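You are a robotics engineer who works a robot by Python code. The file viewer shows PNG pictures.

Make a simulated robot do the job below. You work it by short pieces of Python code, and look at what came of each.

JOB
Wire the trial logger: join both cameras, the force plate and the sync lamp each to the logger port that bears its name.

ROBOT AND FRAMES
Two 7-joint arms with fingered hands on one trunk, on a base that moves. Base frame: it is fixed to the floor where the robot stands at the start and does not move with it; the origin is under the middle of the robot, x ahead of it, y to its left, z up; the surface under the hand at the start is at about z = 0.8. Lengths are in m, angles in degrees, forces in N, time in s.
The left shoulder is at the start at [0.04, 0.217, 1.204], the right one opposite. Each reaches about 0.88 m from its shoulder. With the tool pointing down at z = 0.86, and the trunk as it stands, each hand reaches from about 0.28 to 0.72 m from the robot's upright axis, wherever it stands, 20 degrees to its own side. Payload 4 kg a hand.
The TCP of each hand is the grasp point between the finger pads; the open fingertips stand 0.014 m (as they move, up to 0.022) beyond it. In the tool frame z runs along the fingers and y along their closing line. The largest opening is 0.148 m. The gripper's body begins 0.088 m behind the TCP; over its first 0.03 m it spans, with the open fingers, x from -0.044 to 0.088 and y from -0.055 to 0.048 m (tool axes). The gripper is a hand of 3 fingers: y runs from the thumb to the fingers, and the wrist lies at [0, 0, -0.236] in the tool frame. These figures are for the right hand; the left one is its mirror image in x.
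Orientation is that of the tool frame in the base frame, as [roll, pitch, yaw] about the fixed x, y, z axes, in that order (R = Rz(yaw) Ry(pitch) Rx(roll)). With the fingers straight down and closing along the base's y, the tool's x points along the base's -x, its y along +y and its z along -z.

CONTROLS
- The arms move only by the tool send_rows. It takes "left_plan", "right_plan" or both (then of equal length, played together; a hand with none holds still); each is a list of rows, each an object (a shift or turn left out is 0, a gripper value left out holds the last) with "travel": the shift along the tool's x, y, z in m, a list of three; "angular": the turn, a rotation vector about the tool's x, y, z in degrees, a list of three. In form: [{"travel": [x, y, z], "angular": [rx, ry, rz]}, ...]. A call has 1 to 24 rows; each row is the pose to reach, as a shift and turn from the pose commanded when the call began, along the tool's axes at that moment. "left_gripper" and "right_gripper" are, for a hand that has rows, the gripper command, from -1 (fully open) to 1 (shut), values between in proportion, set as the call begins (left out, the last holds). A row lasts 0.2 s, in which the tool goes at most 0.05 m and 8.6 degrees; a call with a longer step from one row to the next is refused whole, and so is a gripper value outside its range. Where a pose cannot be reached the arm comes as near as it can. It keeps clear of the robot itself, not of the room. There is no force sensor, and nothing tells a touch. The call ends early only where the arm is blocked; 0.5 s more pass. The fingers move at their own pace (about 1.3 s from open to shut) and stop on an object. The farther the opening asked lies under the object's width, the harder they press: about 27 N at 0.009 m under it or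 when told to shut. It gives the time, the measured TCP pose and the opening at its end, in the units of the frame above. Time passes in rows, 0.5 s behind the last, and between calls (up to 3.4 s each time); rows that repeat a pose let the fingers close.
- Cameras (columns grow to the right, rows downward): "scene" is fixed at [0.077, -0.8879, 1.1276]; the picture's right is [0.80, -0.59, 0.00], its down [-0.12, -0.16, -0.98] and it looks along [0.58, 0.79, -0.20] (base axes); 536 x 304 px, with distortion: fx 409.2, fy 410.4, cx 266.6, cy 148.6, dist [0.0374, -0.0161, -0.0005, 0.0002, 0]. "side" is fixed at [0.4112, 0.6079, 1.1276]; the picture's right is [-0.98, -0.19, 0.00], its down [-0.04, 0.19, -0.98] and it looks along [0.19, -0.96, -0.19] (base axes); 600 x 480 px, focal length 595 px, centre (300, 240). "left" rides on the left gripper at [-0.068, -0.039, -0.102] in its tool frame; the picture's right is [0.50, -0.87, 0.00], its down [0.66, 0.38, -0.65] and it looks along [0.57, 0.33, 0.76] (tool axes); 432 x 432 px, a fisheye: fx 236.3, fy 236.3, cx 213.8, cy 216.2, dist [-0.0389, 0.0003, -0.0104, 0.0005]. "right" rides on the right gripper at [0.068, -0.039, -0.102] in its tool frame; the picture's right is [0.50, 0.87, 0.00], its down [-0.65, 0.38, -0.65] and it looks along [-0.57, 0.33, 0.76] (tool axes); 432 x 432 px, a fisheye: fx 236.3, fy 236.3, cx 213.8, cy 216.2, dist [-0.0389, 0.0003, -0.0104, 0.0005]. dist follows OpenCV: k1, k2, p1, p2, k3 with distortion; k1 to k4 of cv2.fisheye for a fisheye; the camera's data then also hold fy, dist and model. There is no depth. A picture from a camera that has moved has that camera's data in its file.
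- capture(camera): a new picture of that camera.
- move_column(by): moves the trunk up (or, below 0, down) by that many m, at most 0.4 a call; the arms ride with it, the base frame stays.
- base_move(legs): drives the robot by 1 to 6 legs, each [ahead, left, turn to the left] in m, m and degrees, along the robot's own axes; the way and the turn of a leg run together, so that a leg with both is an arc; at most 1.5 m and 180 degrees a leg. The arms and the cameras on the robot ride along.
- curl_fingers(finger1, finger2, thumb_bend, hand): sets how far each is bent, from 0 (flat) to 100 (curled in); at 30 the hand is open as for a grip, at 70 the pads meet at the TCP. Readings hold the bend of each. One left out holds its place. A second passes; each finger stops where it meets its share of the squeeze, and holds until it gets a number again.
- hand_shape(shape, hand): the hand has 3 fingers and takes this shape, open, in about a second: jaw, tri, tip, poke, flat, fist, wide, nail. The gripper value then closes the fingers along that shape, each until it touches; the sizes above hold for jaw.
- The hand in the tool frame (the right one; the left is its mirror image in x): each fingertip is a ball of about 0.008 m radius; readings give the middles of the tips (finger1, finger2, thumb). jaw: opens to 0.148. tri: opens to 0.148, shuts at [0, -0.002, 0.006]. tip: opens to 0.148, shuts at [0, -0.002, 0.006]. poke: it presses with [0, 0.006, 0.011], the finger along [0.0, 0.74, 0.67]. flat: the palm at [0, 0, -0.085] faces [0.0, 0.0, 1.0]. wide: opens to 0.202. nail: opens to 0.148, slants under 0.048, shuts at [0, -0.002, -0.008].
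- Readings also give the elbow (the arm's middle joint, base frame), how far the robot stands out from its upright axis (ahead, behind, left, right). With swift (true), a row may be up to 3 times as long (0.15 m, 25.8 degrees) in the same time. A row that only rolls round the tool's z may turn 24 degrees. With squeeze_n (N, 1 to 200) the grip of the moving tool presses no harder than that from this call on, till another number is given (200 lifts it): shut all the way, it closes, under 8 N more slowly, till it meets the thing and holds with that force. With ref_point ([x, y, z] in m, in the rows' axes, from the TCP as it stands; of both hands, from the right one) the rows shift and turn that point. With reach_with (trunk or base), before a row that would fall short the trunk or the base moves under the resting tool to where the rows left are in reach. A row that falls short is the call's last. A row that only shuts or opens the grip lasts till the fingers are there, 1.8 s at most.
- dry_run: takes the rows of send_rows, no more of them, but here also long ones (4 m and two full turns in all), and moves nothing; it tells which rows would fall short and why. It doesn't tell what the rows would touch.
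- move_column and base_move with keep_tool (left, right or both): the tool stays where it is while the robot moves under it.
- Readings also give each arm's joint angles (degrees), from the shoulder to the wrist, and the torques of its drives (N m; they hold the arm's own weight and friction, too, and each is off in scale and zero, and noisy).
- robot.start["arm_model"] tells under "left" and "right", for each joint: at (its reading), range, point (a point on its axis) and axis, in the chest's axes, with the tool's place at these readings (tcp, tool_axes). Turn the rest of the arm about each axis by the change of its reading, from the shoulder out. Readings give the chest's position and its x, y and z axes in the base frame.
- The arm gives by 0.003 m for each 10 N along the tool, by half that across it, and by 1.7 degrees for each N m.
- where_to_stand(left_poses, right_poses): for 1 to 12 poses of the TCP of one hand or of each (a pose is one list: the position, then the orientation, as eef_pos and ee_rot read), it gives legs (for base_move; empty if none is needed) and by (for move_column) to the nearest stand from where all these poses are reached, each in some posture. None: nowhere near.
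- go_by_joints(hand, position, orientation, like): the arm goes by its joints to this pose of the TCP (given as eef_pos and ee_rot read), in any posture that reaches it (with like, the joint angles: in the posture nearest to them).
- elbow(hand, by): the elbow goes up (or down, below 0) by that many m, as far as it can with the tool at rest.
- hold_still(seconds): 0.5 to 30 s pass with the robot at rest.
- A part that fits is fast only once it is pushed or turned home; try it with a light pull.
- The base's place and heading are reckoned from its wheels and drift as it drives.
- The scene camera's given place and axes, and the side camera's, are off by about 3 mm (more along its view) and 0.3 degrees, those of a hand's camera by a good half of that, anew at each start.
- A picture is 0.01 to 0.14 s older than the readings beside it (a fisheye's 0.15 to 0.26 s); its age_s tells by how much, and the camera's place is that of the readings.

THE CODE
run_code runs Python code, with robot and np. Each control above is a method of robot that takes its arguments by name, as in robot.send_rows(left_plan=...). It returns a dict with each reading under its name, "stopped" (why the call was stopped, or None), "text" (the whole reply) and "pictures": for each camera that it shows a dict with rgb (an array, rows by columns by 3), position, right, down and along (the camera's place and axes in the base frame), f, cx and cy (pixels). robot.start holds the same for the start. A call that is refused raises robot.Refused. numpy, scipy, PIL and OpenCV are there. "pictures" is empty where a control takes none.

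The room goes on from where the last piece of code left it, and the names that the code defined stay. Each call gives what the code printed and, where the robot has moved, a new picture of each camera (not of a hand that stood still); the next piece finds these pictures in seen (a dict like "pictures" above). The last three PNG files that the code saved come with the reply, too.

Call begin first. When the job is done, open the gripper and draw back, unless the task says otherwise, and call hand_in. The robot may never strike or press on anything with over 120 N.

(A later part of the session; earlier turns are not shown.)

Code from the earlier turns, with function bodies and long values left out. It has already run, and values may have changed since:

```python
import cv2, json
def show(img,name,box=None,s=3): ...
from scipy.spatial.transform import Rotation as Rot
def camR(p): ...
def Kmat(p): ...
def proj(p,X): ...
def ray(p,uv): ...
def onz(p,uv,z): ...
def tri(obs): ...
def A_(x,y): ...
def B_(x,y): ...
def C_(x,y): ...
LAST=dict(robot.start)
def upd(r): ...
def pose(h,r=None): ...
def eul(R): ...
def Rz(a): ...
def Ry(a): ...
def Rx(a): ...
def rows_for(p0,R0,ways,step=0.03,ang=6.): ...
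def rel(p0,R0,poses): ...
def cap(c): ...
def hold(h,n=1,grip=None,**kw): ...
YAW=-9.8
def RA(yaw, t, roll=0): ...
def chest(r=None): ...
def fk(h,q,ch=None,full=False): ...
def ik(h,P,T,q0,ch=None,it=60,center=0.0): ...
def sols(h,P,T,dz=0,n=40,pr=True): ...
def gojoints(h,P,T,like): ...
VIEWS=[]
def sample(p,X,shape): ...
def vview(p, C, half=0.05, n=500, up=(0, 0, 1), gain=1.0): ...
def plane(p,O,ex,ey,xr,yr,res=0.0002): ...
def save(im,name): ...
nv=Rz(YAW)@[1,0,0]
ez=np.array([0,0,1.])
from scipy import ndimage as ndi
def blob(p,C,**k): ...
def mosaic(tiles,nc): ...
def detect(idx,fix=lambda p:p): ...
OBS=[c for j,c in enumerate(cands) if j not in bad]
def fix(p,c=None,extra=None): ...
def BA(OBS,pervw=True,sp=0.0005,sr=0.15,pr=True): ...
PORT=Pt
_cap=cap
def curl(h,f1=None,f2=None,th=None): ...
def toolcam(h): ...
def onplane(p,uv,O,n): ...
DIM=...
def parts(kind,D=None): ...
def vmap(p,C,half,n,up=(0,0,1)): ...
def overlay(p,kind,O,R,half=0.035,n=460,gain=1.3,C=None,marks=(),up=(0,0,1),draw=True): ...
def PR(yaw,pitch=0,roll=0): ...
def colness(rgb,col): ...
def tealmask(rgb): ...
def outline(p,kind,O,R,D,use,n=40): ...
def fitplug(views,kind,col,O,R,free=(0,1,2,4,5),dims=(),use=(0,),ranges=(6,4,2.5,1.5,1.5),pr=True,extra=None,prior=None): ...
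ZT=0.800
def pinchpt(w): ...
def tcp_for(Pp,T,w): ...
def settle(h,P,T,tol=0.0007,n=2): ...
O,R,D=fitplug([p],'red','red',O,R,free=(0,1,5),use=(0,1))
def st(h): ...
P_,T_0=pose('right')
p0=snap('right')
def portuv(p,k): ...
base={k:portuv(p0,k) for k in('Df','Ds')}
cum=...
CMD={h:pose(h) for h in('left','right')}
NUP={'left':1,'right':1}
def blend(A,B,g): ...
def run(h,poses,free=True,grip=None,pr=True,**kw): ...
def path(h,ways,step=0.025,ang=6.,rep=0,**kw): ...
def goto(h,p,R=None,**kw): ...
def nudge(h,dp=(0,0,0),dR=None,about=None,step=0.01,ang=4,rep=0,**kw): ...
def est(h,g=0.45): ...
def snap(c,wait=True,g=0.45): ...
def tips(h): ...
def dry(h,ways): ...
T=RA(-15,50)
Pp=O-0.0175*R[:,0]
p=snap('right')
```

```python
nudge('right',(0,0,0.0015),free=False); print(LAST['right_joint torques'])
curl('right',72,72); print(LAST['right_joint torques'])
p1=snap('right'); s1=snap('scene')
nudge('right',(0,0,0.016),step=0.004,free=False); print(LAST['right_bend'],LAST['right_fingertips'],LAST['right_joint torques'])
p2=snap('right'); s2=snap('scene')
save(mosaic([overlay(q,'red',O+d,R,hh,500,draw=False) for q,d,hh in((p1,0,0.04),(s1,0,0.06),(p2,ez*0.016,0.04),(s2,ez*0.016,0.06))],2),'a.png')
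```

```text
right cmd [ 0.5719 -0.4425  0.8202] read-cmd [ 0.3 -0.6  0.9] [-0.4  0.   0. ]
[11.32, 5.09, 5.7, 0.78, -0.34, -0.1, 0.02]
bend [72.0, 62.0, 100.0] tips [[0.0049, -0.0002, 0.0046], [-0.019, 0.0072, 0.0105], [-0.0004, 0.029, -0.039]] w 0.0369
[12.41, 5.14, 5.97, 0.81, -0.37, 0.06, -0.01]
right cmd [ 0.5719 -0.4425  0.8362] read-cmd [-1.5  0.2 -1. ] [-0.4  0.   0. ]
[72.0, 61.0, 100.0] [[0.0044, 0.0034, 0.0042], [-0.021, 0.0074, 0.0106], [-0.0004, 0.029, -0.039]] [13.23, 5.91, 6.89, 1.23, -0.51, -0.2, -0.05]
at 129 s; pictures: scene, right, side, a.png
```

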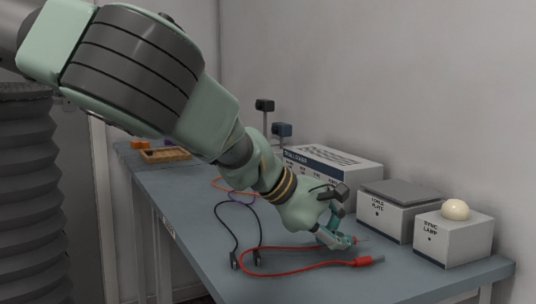

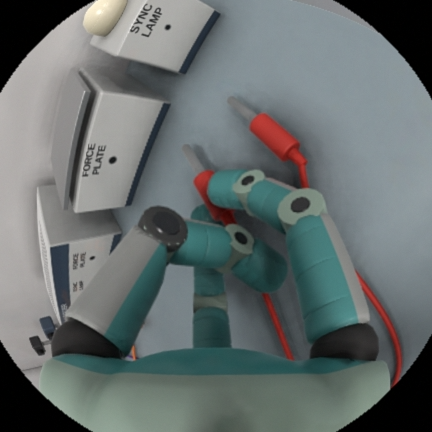

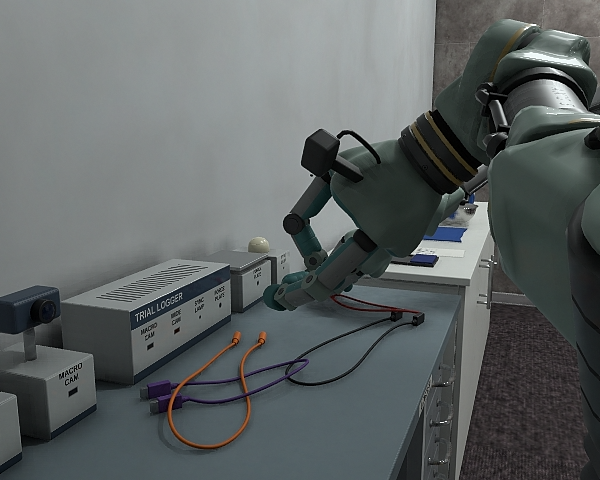

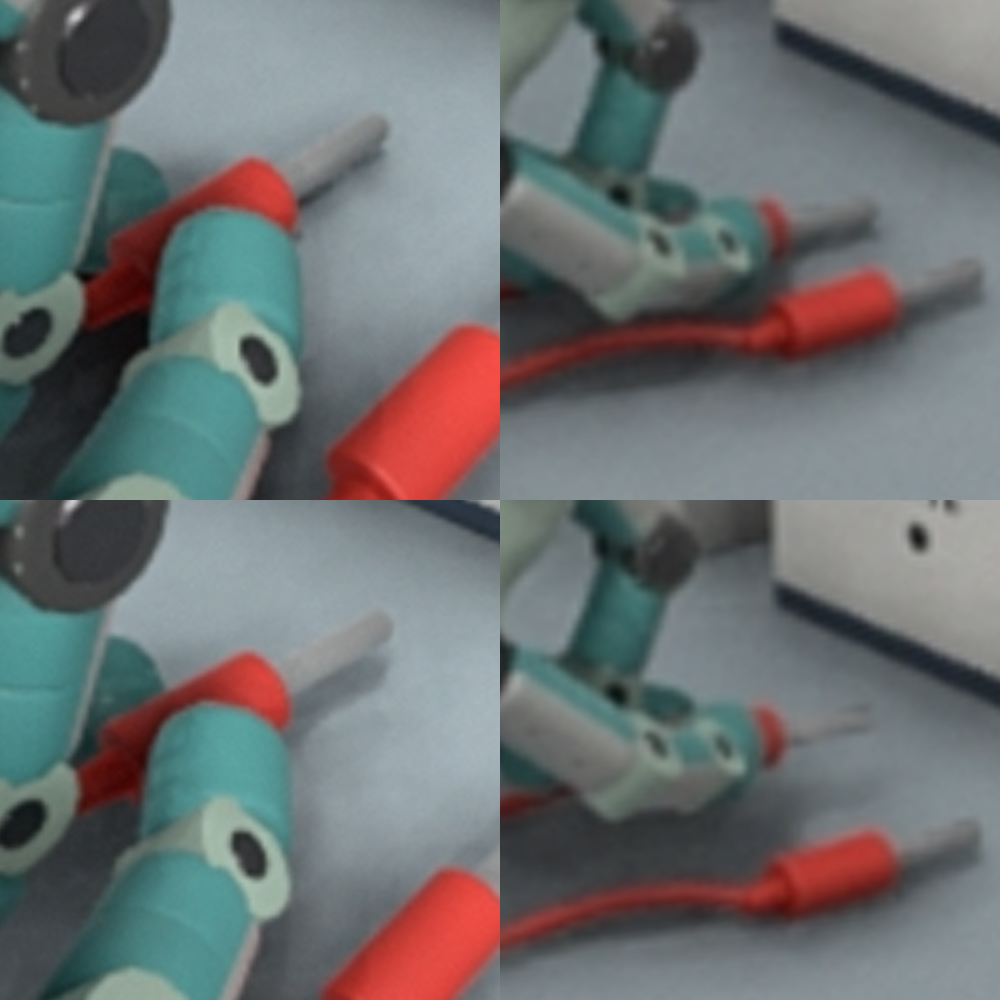

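```python
nudge('right',(0,0,-0.0155),step=0.004,free=False); print(LAST['right_joint torques'])
curl('right',63,60)
curl('right',62.5,62.5)
p=snap('right'); s=snap('scene')
DIM['red'].update(r=0.007,L=0.027)
O1,R1,_=fitplug([p],'red','red',O,R,free=(0,1,5),use=(0,1)); print(tips('right'))
save(np.hstack([overlay(p,'red',O1,R1,0.05,700,marks=tips('right')),overlay(s,'red',O1,R1,0.07,700)]),'a.png')
```

```text
right cmd [ 0.5719 -0.4425  0.8207] read-cmd [-0.9  1.7 -0.2] [-0.4  0.   0.1]
[11.25, 4.95, 5.84, 0.42, -0.4, 0.04, 0.03]
bend [64.0, 63.0, 100.0] tips [[0.0171, 0.0103, 0.0061], [-0.0161, 0.0062, 0.0113], [0.0004, 0.0292, -0.0381]] w 0.0354
bend [63.0, 64.0, 100.0] tips [[0.0186, 0.0111, 0.005], [-0.0135, 0.0081, 0.0083], [0.0004, 0.0292, -0.0381]] w 0.0355
O [ 0.5929 -0.4484  0.8066] ypr [-18.8   0.    0. ] {} n [69] med 0.23 sd [0.17 0.08 0.3 ]
[[ 0.5626 -0.4619  0.8085]
 [ 0.5754 -0.4349  0.8088]
 [ 0.5261 -0.4305  0.8234]]
at 135 s; pictures: scene, right, side, a.png
```

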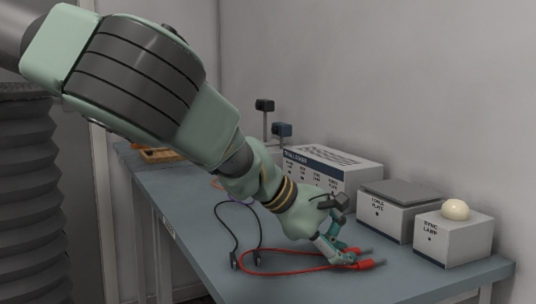

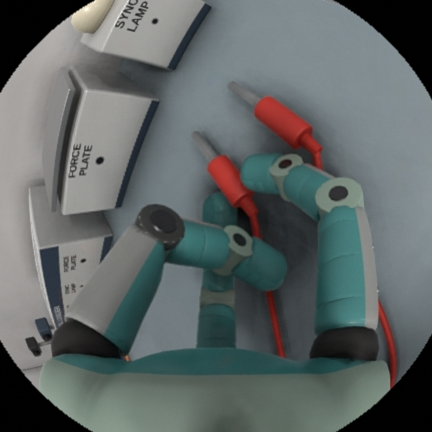

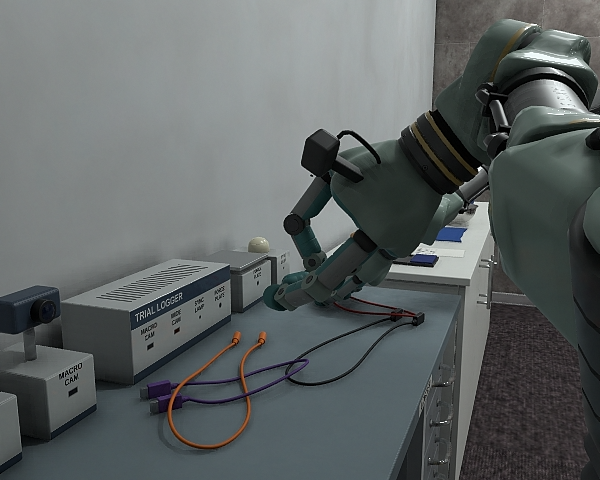

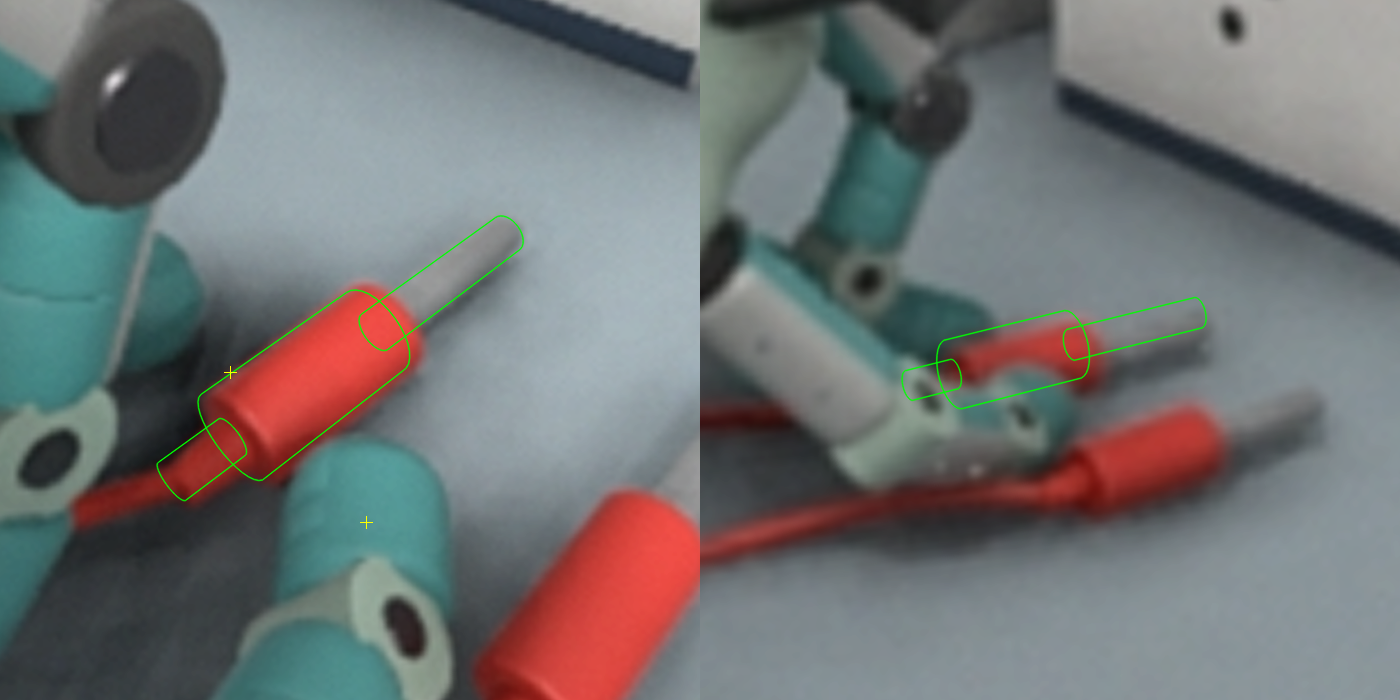

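```python
curl('right',61,61)
nudge('right',(0,0,0.018),step=0.006); curl('right',62,62)
p=snap('right'); s=snap('scene')
O1,R1,_=fitplug([p,s],'red','red',O1,R1,free=(0,1,2,5),use=(0,)); print(tips('right'))
save(np.hstack([overlay(p,'red',O1,R1,0.05,700,marks=tips('right')),overlay(s,'red',O1,R1,0.07,700,marks=tips('right'))]),'a.png')
```

```text
bend [63.0, 66.0, 100.0] tips [[0.0191, 0.0119, 0.0045], [-0.0102, 0.0089, 0.0072], [0.0004, 0.0292, -0.0381]] w 0.0342
right cmd [ 0.572  -0.4427  0.8387] read-cmd [ 0.7 -0.8 -0. ] [-0.3 -0.   0. ]
bend [62.0, 61.0, 100.0] tips [[0.0202, 0.012, 0.0061], [-0.0201, 0.0123, 0.006], [0.0004, 0.0292, -0.0381]] w 0.0366
O [ 0.5925 -0.4536  0.8056] ypr [-21.8   0.    0. ] {} n [55, 14] med 0.17 sd [0.57 0.58 0.95 0.75]
[[ 0.5641 -0.4617  0.8256]
 [ 0.5743 -0.4227  0.8253]
 [ 0.5258 -0.4309  0.8407]]
at 142 s; pictures: scene, right, side, a.png
```

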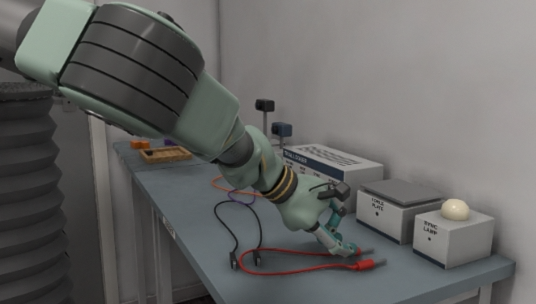

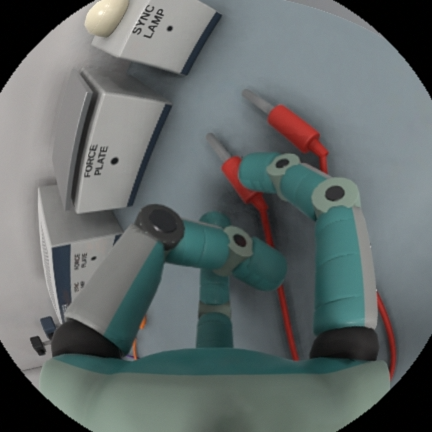

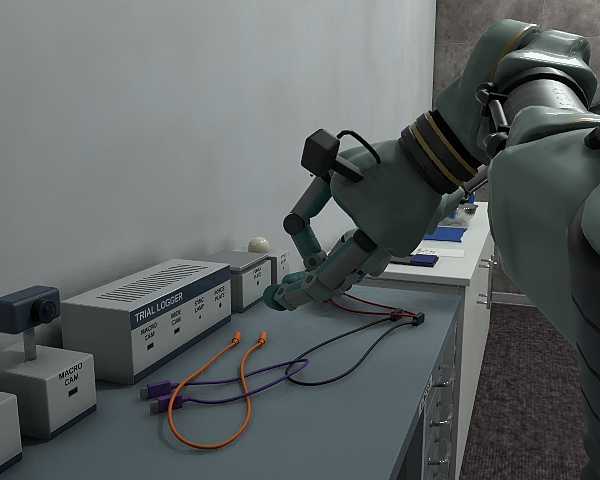

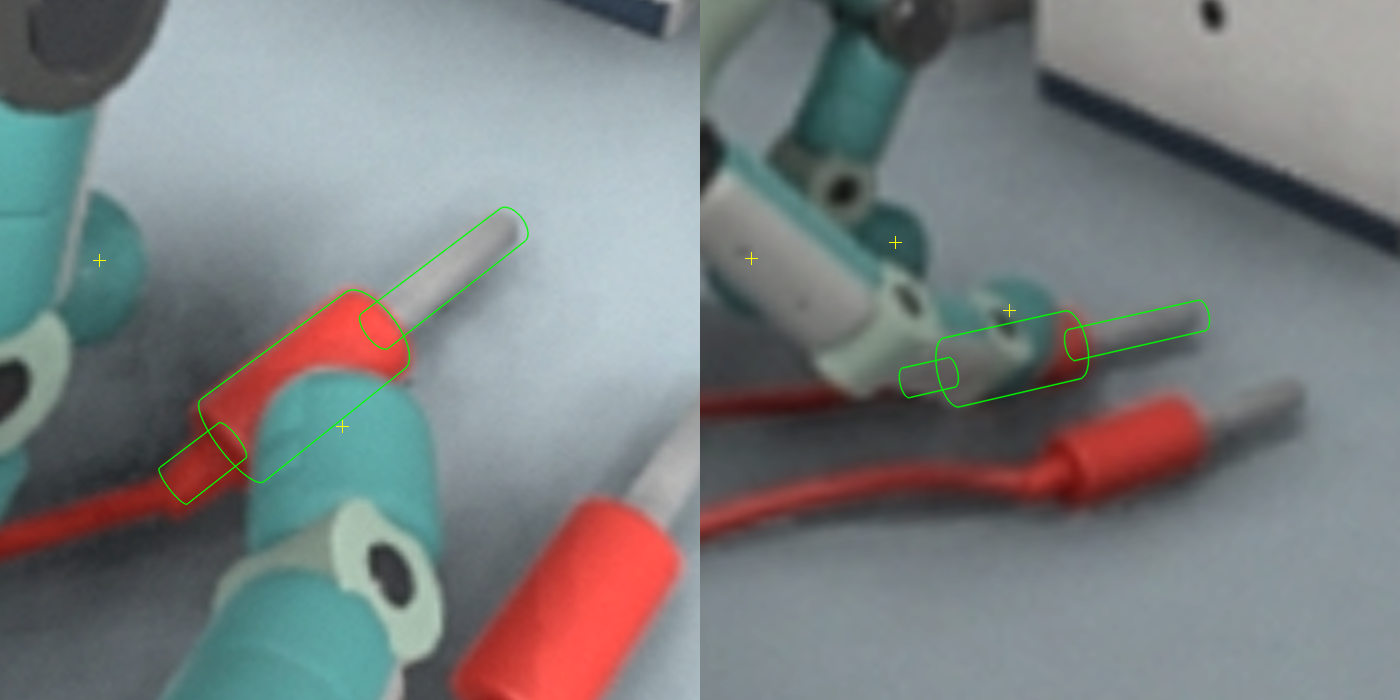

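```python
O1,R1,_=fitplug([p],'red','red',[O1[0],O1[1],0.807],R1,free=(0,1,5),use=(0,1))
def yawof(R): return np.degrees(np.arctan2(R[1,0],R[0,0]))
T=RA(yawof(R1),50); Pp=O1-0.0185*R1[:,0]; Pp[2]=ZT+0.028
goto('right',tcp_for(Pp,T,0.014),T)
Pp[2]=ZT+0.012; goto('right',tcp_for(Pp,T,0.014),T,step=0.005,free=False); print(LAST['right_joint torques'])
curl('right',64.5,64.5); print(LAST['right_joint torques'])
Pp[2]=ZT+0.0095; goto('right',tcp_for(Pp,T,0.014),T,step=0.005,free=False); print(LAST['right_joint torques'])
pa=snap('right')
curl('right',67.5,67.5); print(LAST['right_joint torques'])
pb=snap('right')
nudge('right',(0,0,0.02),step=0.004,free=False); print(LAST['right_bend'],LAST['right_fingertips'],LAST['right_joint torques'])
pc=snap('right'); s=snap('scene')
save(mosaic([overlay(q,'red',O1+d,R1,hh,600) for q,d,hh in((pa,0,0.04),(pb,0,0.04),(pc,ez*0.02,0.04),(s,ez*0.02,0.06))],2),'a.png')
```

```text
O [ 0.5915 -0.4538  0.807 ] ypr [-20.6   0.    0. ] {} n [80] med 0.19 sd [0.13 0.08 0.36]
right cmd [ 0.5754 -0.4478  0.839 ] read-cmd [-0.5 -0.   0.5] [-0.2 -0.  -0. ]
right cmd [ 0.5755 -0.4478  0.823 ] read-cmd [-0.5  0.1 -0.8] [-0.2 -0.  -0. ]
[12.78, 5.3, 6.58, 0.92, -0.65, -0.13, 0.03]
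bend [64.0, 64.0, 100.0] tips [[0.0159, 0.0106, 0.0063], [-0.0156, 0.0109, 0.0056], [0.0004, 0.0292, -0.0381]] w 0.0356
[13.27, 5.74, 6.65, 0.9, -0.58, -0.17, -0.01]
right cmd [ 0.5755 -0.4478  0.8205] read-cmd [ 0.4 -0.2 -0.2] [-0.2 -0.  -0. ]
[13.31, 5.44, 6.18, 1.19, -0.36, -0.17, -0.04]
bend [68.0, 65.0, 100.0] tips [[0.0111, 0.0068, 0.0056], [-0.0145, 0.0078, 0.007], [0.0004, 0.0292, -0.0381]] w 0.035
[13.49, 5.68, 6.56, 1.0, -0.59, -0.17, 0.0]
right cmd [ 0.5755 -0.4478  0.8405] read-cmd [ 0.7 -0.2  1.1] [-0.2 -0.  -0. ]
[68.0, 65.0, 100.0] [[0.0111, 0.0065, 0.0049], [-0.0151, 0.0097, 0.0062], [0.0004, 0.0292, -0.0381]] [13.81, 5.75, 6.77, 0.7, -0.71, -0.09, -0.05]
at 151 s; pictures: scene, right, side, a.png
```

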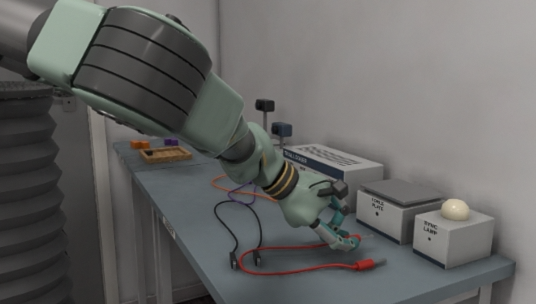

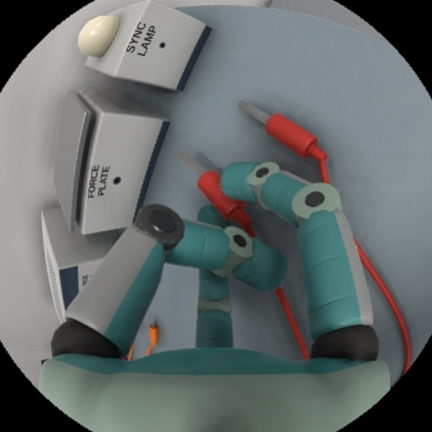

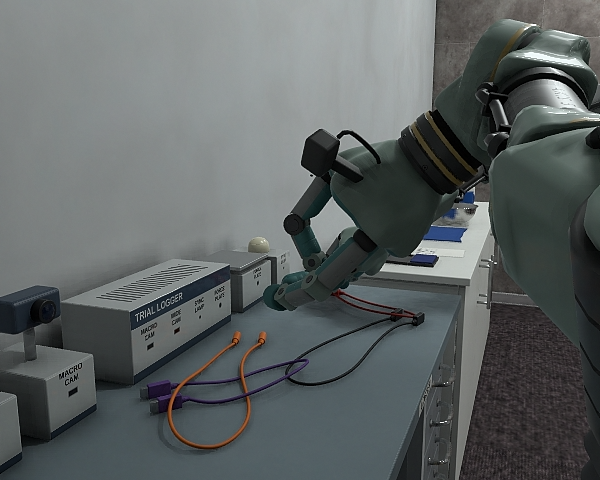

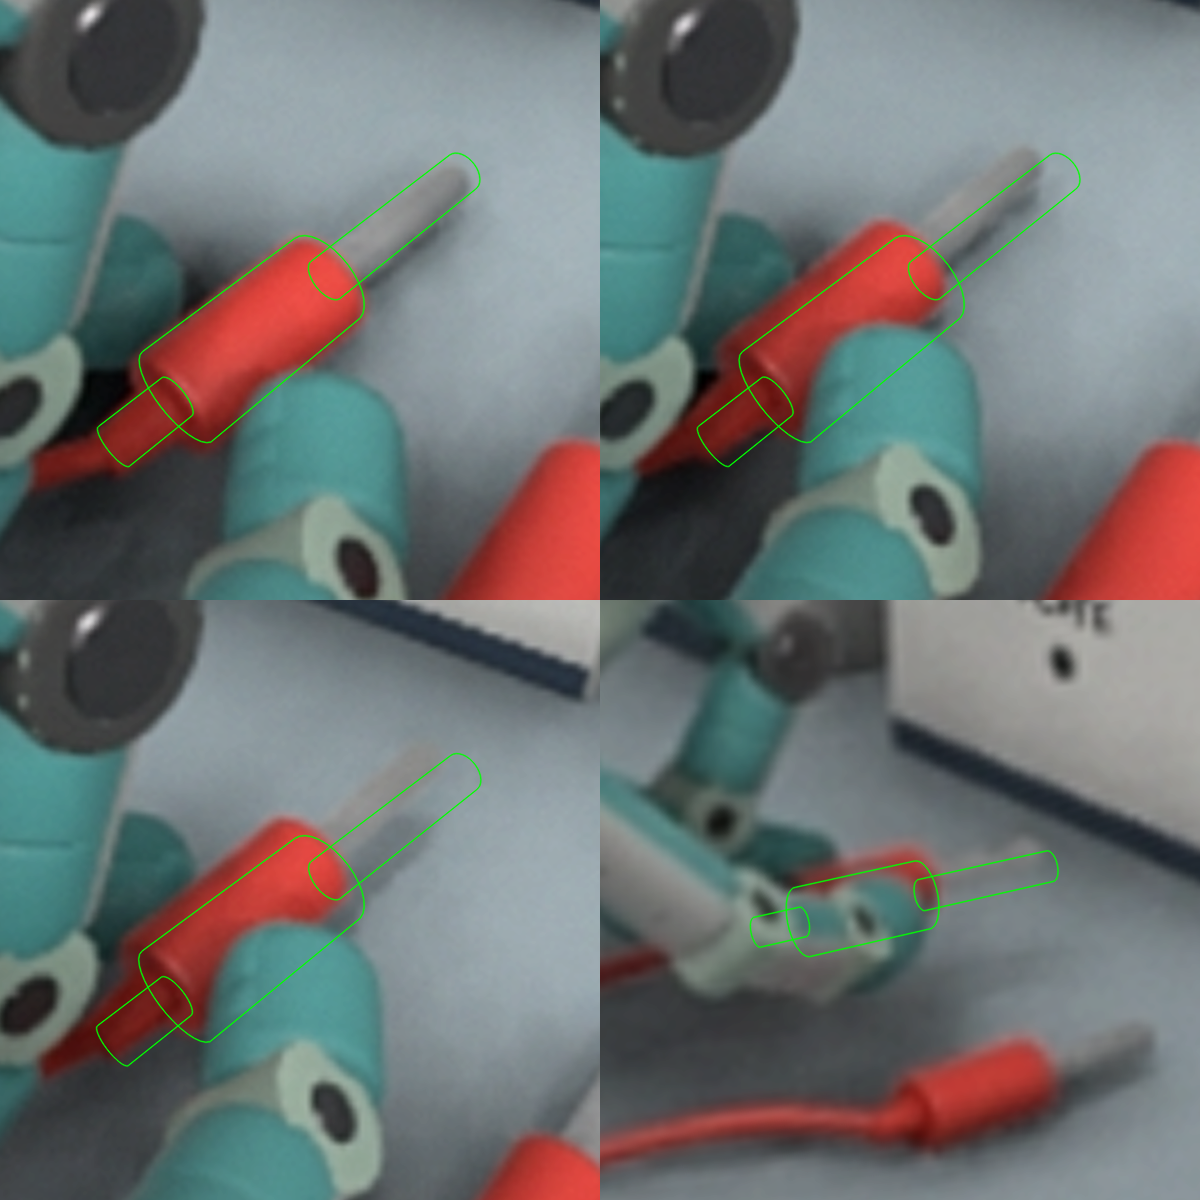

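```python
goto('left',[0.58,0.14,1.13],RA(YAW,50),step=0.03); print(LAST['left_joint angles'],LAST['left_elbow'])
# plug pose in hand, first guess
Oh,Rh,_=fitplug([pc,s],'red','red',O1+ez*0.02,R1,use=(0,))
def inhand(p,O,R): P,T=p['tcp']; return T.T@(O-P),T.T@R
G=inhand(pc,Oh,Rh); print(G[0],eul(G[1]))
def tcp_for_plug(G,O,R): T=R@G[1].T; return O-T@G[0],T
def plugpose(h,G,e=None): P,T=e or est(h); return P+T@G[0],T@G[1]
G0=inhand(pc,Oh,PR(yawof(Rh)))
P,T=tcp_for_plug(G0,PORT['Lf']-0.05*nv,PR(YAW))
path('right',[(CMD['right'][0]+[0,0,0.035],CMD['right'][1]),(P-0.02*nv+[0,0,0.015],T),(P,T)],step=0.015)
print(LAST['right_bend'],LAST['right_fingertips'],LAST['right_joint angles'])
pr_=snap('right'); sd_=snap('side'); sc_=snap('scene')
O2,R2=plugpose('right',G0)
save(mosaic([overlay(q,'red',O2,R2,hh,500,C=O2+0.015*nv,marks=[PORT['Lf']]) for q,hh in((pr_,0.05),(sd_,0.06),(sc_,0.06))],3),'a.png')
```

```text
left cmd [0.58   0.1411 1.1296] read-cmd [ 0.   2.3 -0.7] [ 0.   0.2 -0.2]
[80.4, 38.2, -59.9, 122.6, 87.7, -115.3, -80.4] [0.3416, 0.4218, 1.1667]
O [ 0.5905 -0.451   0.8297] ypr [-15.2   3.    0.3] {} n [54, 13] med 0.11 sd [0.45 0.36 0.44 2.8  2.42]
[-0.0024 -0.0008  0.0185] [-172.753   -52.6896  -98.969 ]
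right cmd [ 0.6476 -0.2618  0.8514] read-cmd [ 1.6 -0.1 -0.5] [-0.3 -0.1 -0.3]
[68.0, 65.0, 100.0] [[0.0111, 0.0065, 0.0049], [-0.0151, 0.0097, 0.0062], [0.0004, 0.0292, -0.0381]] [65.5, 40.2, -90.8, 97.3, 40.3, -83.3, -64.8]
at 158 s; pictures: scene, right, left, side, a.png
```

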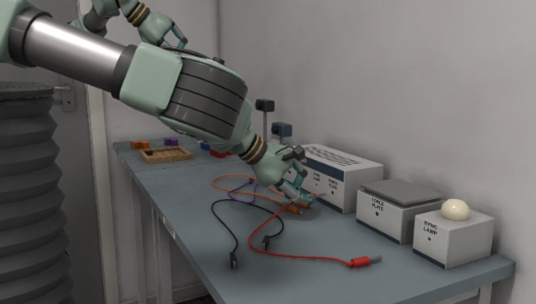

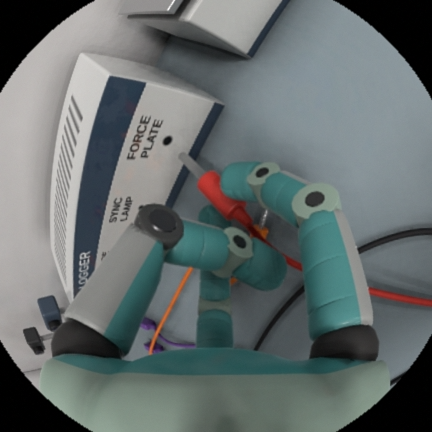

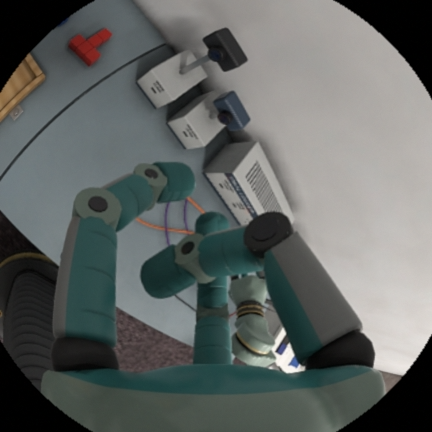

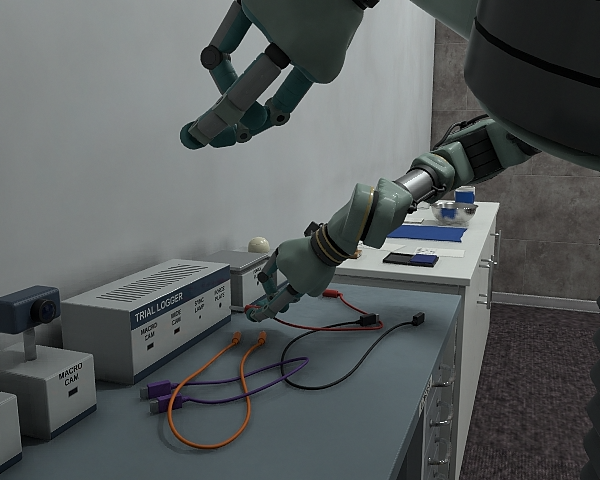

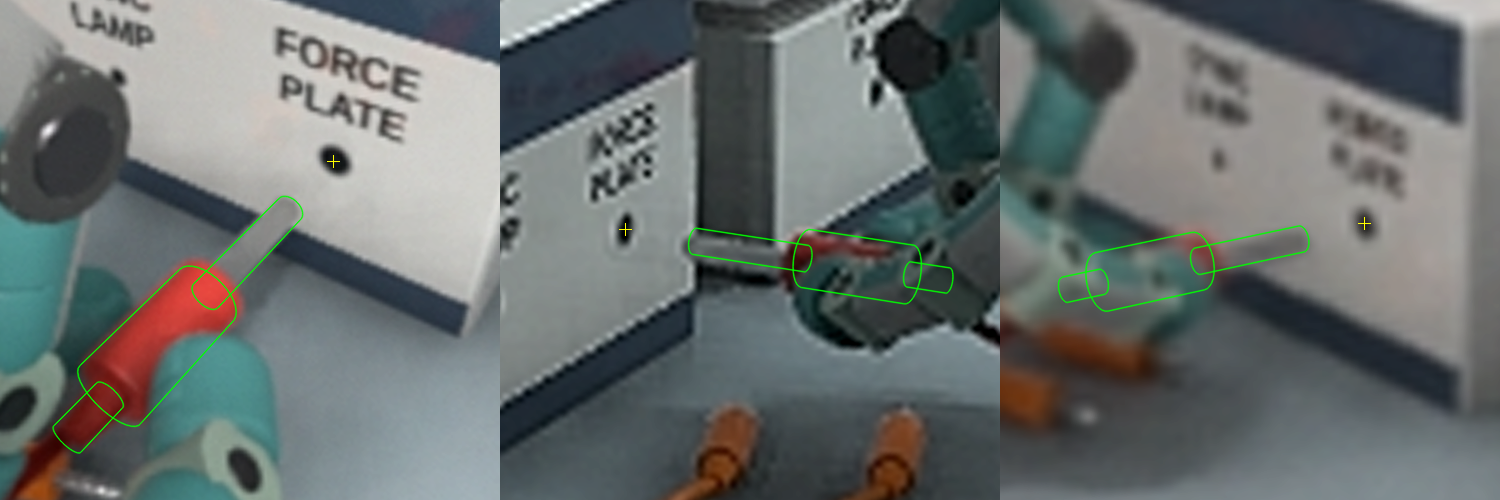

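```python
def anchor(p,k,pr=True,half=0.009,u=None):
    if u is None: u,_=blob(p,PORT[k],half=half,n=int(half*1e4))
    if u is None:
        if pr: print(p['cam'],'no port found')
        return p
    d=ray(p,u); v=PORT[k]-p['position']; off=v-d*(v@d)
    q=dict(p); q['position']=p['position']+off
    if pr: print(p['cam'],'anchor shift mm',np.round(off*1000,1))
    return q
PY={k:YAW for k in PORT}
def report(k,kind,O,R):
    F=PR(PY[k]); tip=O+R[:,0]*DIM[kind]['pl']; e=F.T@(tip-PORT[k]); a=Rot.from_matrix(F.T@R).as_euler('ZYX',degrees=True)
    print('tip (ahead,left,up) mm',np.round(e*1000,2),'yaw,pitch(down+),roll',np.round(a,1)); return e,a
def look(h,k,kind,col,G,cams,use=(0,1),free=(0,1,2,4,5),half=0.04,anch=True,ranges=(3,2,1.5,1.5),n=500,gain=1.3):
    V=[snap(c,wait=(i==0)) for i,c in enumerate(cams)]
    if anch: V=[anchor(p,k) for p in V]
    O,R=plugpose(h,G); O=O+V[0]['position']-fix(VIEWS[-len(cams)])['position']
    O,R,_=fitplug(V,kind,col,O,R,use=use,free=free,ranges=ranges)
    e,a=report(k,kind,O,R)
    save(mosaic([overlay(q,kind,O,R,half,n,C=O+0.008*R[:,0],marks=[PORT[k]],gain=gain) for q in V]+[overlay(q,kind,O,R,half,n,C=O+0.008*R[:,0],draw=False,gain=gain) for q in V],len(V)),'a.png')
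    return V,O,R,e,a
nudge('right',nv*0.012,step=0.006)
V,O2,R2,e,a=look('right','Lf','red','red',G0,['right','side','scene'])
```

```text
right cmd [ 0.6599 -0.2641  0.8515] read-cmd [ 3.4 -1.4  1.2] [-0.3 -0.1 -0.2]
right no port found
side no port found
scene anchor shift mm [ 0.2 -0.1  0.3]
O [ 0.6756 -0.2652  0.8403] ypr [-9.1  0.9 -0.2] {} n [88, 27, 15] med 0.11 sd [0.29 0.16 0.25 0.82 0.56]
tip (ahead,left,up) mm [-6.41  0.9  -0.41] yaw,pitch(down+),roll [ 0.7  0.9 -0.2]
at 159 s; pictures: scene, right, side, a.png
```

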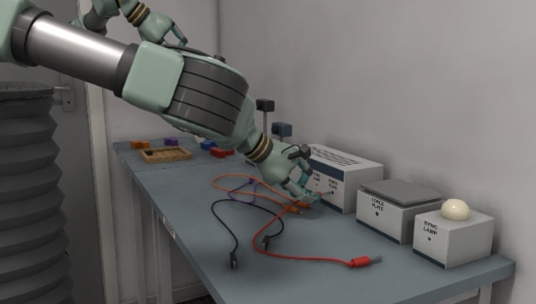

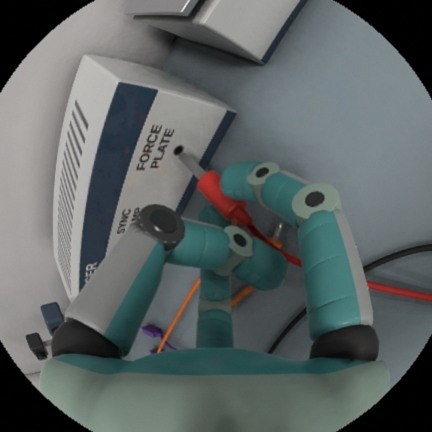

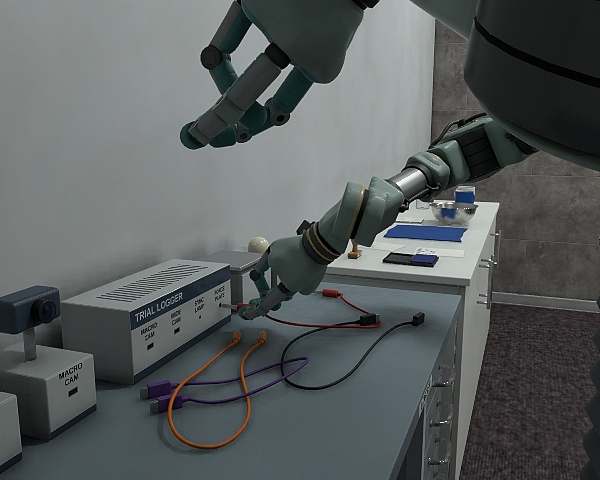

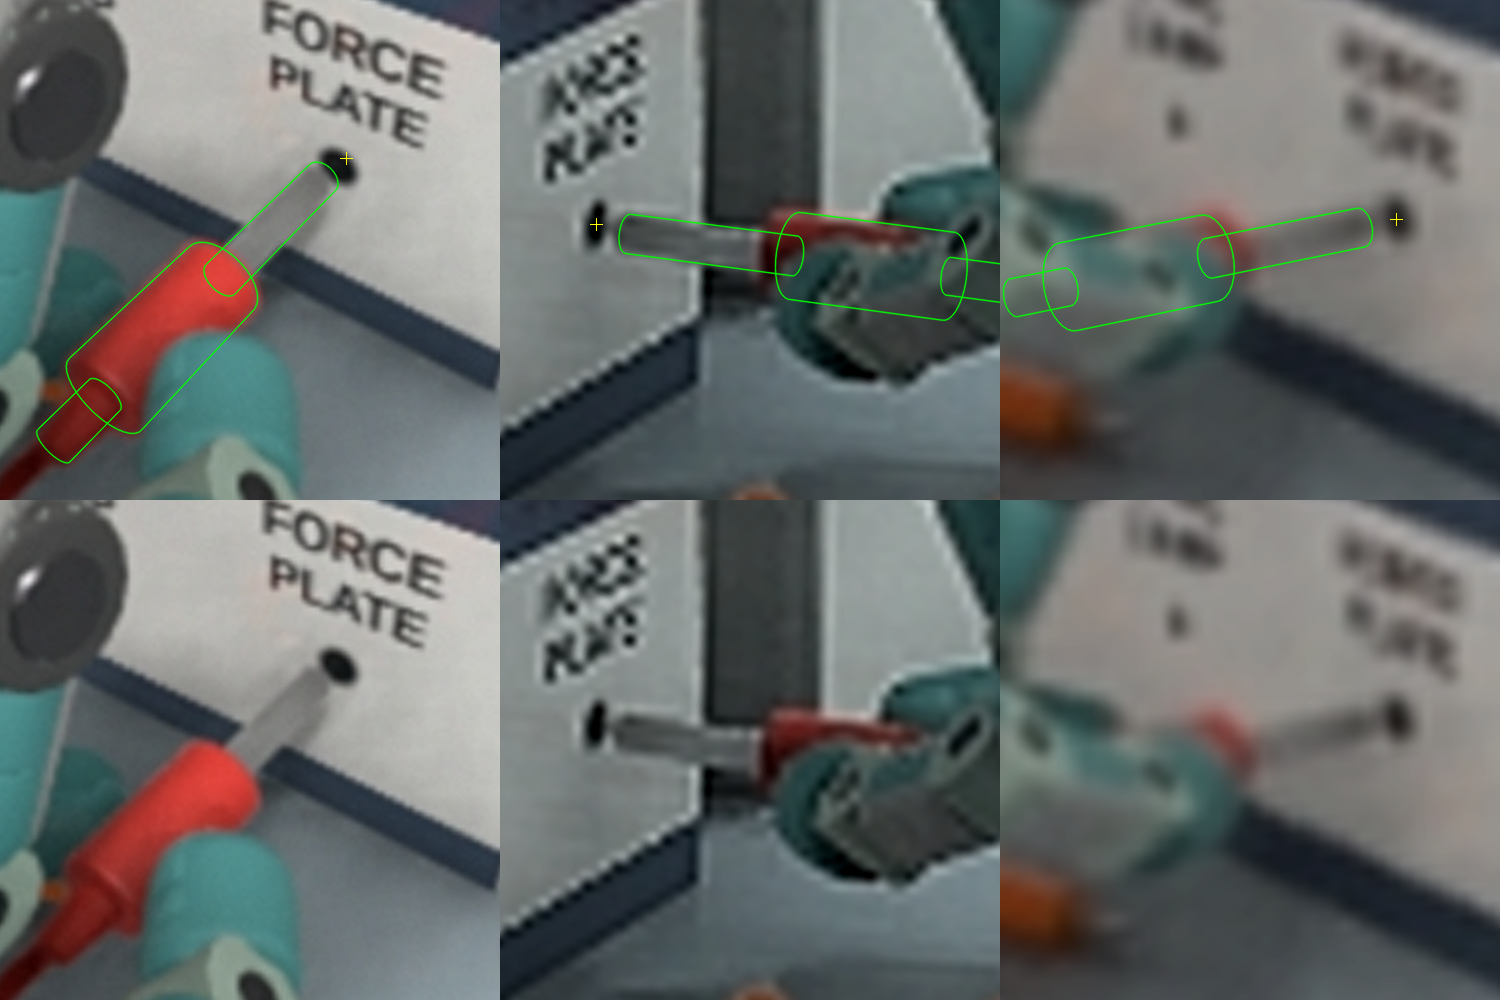

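```python
BEST={'Lm':3,'Lw':3,'Ls':4,'Lf':5,'Df':6,'Ds':7,'Dm':13,'Dw':12}
def pax(k): F=PR(PY[k]); return -F[:,1],-ez
TPL={}; RES=0.0002
def mk_templates():
    for k,i in BEST.items():
        u=[o[2] for o in OBS if o[0]==i and o[1]==k][0]; p=anchor(fix(VIEWS[i]),k,pr=False,u=u)
        im,_=plane(p,PORT[k],*pax(k),(-0.021,0.021),(-0.031,0.008),RES); TPL[k]=im
mk_templates(); save(mosaic([TPL[k][:195,:210] for k in TPL],4),'b.png')
_anchor0=anchor
def anchor2(p,k,pr=True,rows=(0,125),S=0.006):
    if p['cam'] in('side','scene'):
        i=16 if p['cam']=='scene' else 17; u=[o[2] for o in OBS if o[0]==i and o[1]==k]
        return _anchor0(p,k,pr=False,u=u[0]) if u else p
    tot=np.zeros(3)
    for it in range(2):
        im,_=plane(p,PORT[k],*pax(k),(-0.021-S,0.021+S),(-0.031-S,0.008+S),RES)
        t=TPL[k][rows[0]:rows[1]]; s=int(round(S/RES)); im=im[rows[0]:rows[1]+2*s]
        def prep(a):
            bad=ndi.binary_dilation(tealmask(a)|(a.astype(int).max(2)-a.astype(int).min(2)>45),iterations=8); g=a.astype(np.float32).mean(2); w=(~bad).astype(np.float32)
            bgm=ndi.gaussian_filter(g*w,14)/np.maximum(ndi.gaussian_filter(w,14),1e-3)
            return (ndi.gaussian_filter(g,1.5)/np.maximum(bgm,10)-1)*w
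        c=cv2.matchTemplate(prep(im).astype(np.float32),prep(t).astype(np.float32),cv2.TM_CCOEFF_NORMED)
        y,x=np.unravel_index(c.argmax(),c.shape)
        if not(0<y<c.shape[0]-1 and 0<x<c.shape[1]-1) or c.max()<0.35:
            print(p['cam'],'label not matched',c.max()); return p
        sub=lambda a,b,c_:0.5*(a-c_)/(a-2*b+c_)
        dx=(x+sub(*c[y,x-1:x+2])-s)*RES; dy=(y+sub(*c[y-1:y+2,x])-s)*RES
        ex,ey=pax(k); Cl=PORT[k]+ez*0.018; d=Cl+ex*dx+ey*dy-p['position']; d/=np.linalg.norm(d); v=Cl-p['position']; off=v-d*(v@d)
        p=dict(p); p['position']=p['position']+off; tot+=off
    if pr: print(p['cam'],'anchor shift mm',np.round(tot*1000,1),'ncc %.2f'%c.max())
    return p
def look(h,k,kind,col,G,cams,use=(0,1),free=(0,1,2,4,5),half=0.04,anch=True,ranges=(3,2,1.5,1.5),n=500,gain=1.3,dims=(),V=None):
    V0=V or [snap(c,wait=(i==0),g=0.3) for i,c in enumerate(cams)]
    V=[anchor2(p,k) for p in V0] if anch else V0
    sh=V[0]['position']-V0[0]['position']; V[0]['tcp']=(V0[0]['tcp'][0]+sh,V0[0]['tcp'][1])
    O,R=plugpose(h,G,V[0]['tcp'])
    O,R,_=fitplug(V,kind,col,O,R,use=use,free=free,ranges=ranges,dims=dims)
    e,a=report(k,kind,O,R); G2=inhand(V[0],O,R); print('in hand',np.round(G2[0]*1000,1),'change',np.round((G2[0]-G[0])*1000,1),np.round(Rot.from_matrix(G[1].T@G2[1]).as_euler('ZYX',degrees=True),1))
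    save(mosaic([overlay(q,kind,O,R,half,n,C=O+0.008*R[:,0],marks=[PORT[k]],gain=gain) for q in V]+[overlay(q,kind,O,R,half,n,C=O+0.008*R[:,0],draw=False,gain=gain) for q in V],len(V)),'a.png')
    return G2,O,R,e,a
DIM['red'].update(pl=0.028)
G1,O2,R2,e,a=look('right','Lf','red','red',G0,['right','side','scene'],dims=('L',))
```

```text
right anchor shift mm [ 1.4 -1.   1.4] ncc 0.98
O [ 0.6781 -0.2653  0.84  ] ypr [-9.6  0.3 -0.2] {'L': np.float64(28.11)} n [86, 30, 16] med 0.19 sd [0.29 0.15 0.23 0.8  0.54 0.27]
tip (ahead,left,up) mm [-5.92  0.93 -0.39] yaw,pitch(down+),roll [ 0.2  0.3 -0.2]
in hand [-4.4  0.3 20.3] change [-2.   1.1  1.9] [0.4 0.4 0. ]
at 160 s; pictures: scene, side, b.png, a.png
```

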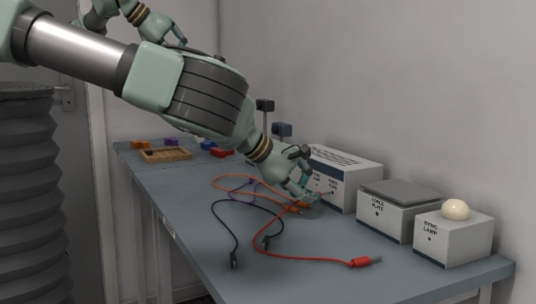

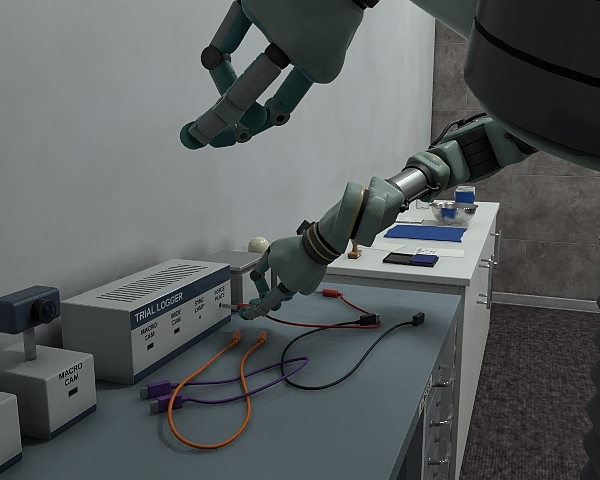

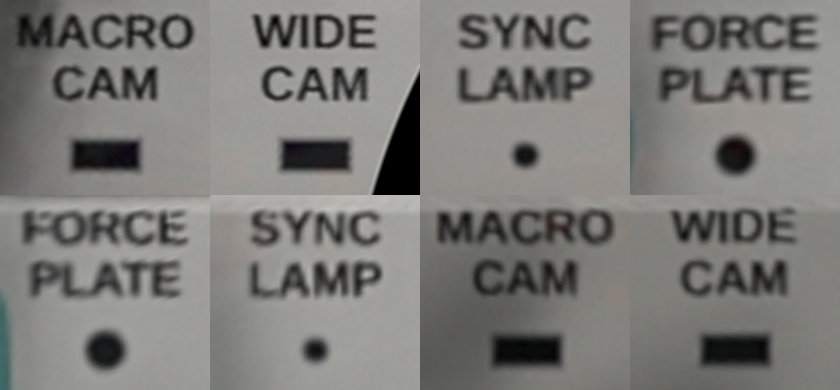

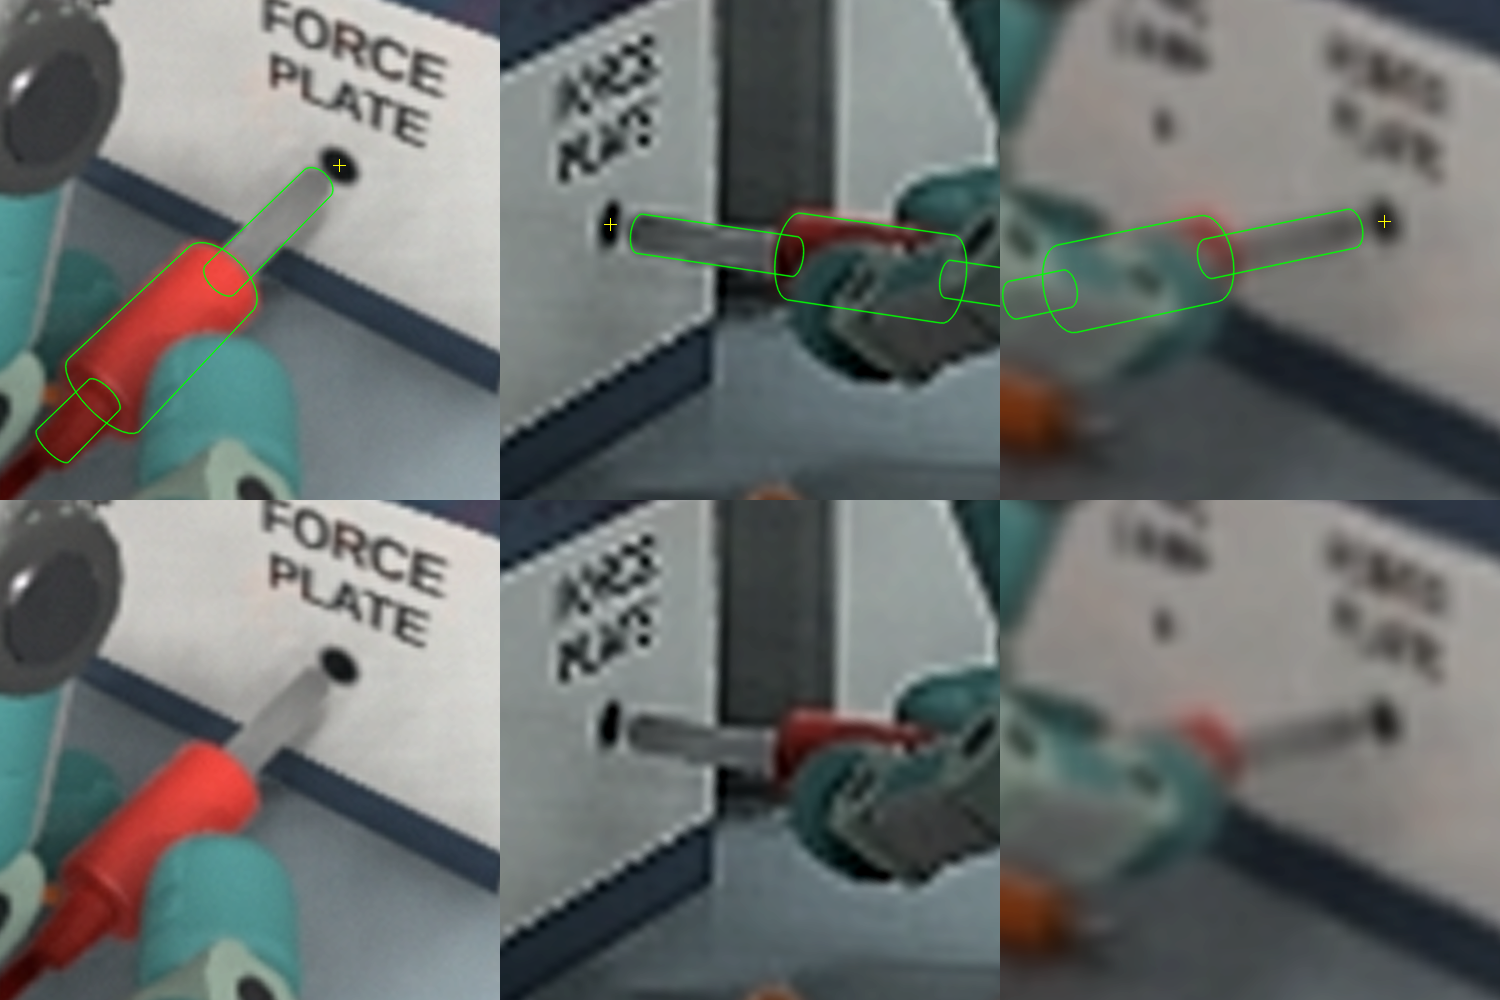

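```python
DIM['red'].update(L=0.028)
def tq(h): return np.array(LAST[h+'_joint torques'],float)
def force(h,t0,F=None,at=None):
    P,T,pts,axs=fk(h,LAST[h+'_joint angles'],full=True); P=P if at is None else P+T@at
    J=np.cross(axs,P-pts); w=1/np.array([.45,.35,.35,.3,.13,.1,.05])
    f=np.linalg.lstsq(-J*w[:,None],(tq(h)-t0)*w,rcond=None)[0]
    return f if F is None else F.T@f
def feed(h,k,steps,t0,fmax=12,lat=(0,0)):
    F=PR(PY[k]); tot=0
    for s in steps:
        nudge(h,F@np.array([s,lat[0],lat[1]])*1e-3,free=False,pr=False,step=0.002); tot+=s; f=force(h,t0,F)
        print('fed',round(tot,1),'F',np.round(f,1),'read-cmd',np.round(F.T@(pose(h)[0]-CMD[h][0])*1000,1),LAST[h+'_bend'])
        if np.linalg.norm(f)>fmax: break
    return tot
F=PR(YAW)
nudge('right',F@np.array([2,-0.9,0.4])*1e-3,free=False); t0=tq('right')
feed('right','Lf',[2,2,2,2,2],t0,fmax=8)
G2,O2,R2,e,a=look('right','Lf','red','red',G1,['right','side','scene'],use=(0,))
```

```text
right cmd [ 0.6618 -0.2653  0.8519] read-cmd [ 1.1 -0.1 -0.4] [-0.2 -0.  -0.2]
fed 2 F [ 0.6  0.3 -0.2] read-cmd [ 0.7  1.2 -0.4] [68.0, 65.0, 100.0]
fed 4 F [-0.7 -0.1  0.3] read-cmd [-0.1 -0.1 -1.8] [68.0, 65.0, 100.0]
fed 6 F [-1.4 -0.4  1. ] read-cmd [ 0.1 -0.  -1.4] [68.0, 65.0, 99.0]
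fed 8 F [-1.2 -0.5  0.5] read-cmd [ 0.7  1.  -0.6] [68.0, 65.0, 100.0]
fed 10 F [ 0.6 -0.1 -0.2] read-cmd [ 1.1 -0.5 -1.3] [68.0, 65.0, 100.0]
right anchor shift mm [-0.1 -0.8 -0.6] ncc 0.98
O [ 0.6873 -0.2683  0.8399] ypr [-11.9   1.   -0.2] {} n [47, 13, 6] med 0.22 sd [0.32 0.36 0.5  3.06 2.33]
tip (ahead,left,up) mm [ 3.64 -1.57 -0.8 ] yaw,pitch(down+),roll [-2.1  1.  -0.2]
in hand [-3.9 -1.2 18.7] change [ 0.5 -1.5 -1.7] [-2.3  0.7 -0. ]
at 165 s; pictures: scene, right, side, a.png
```

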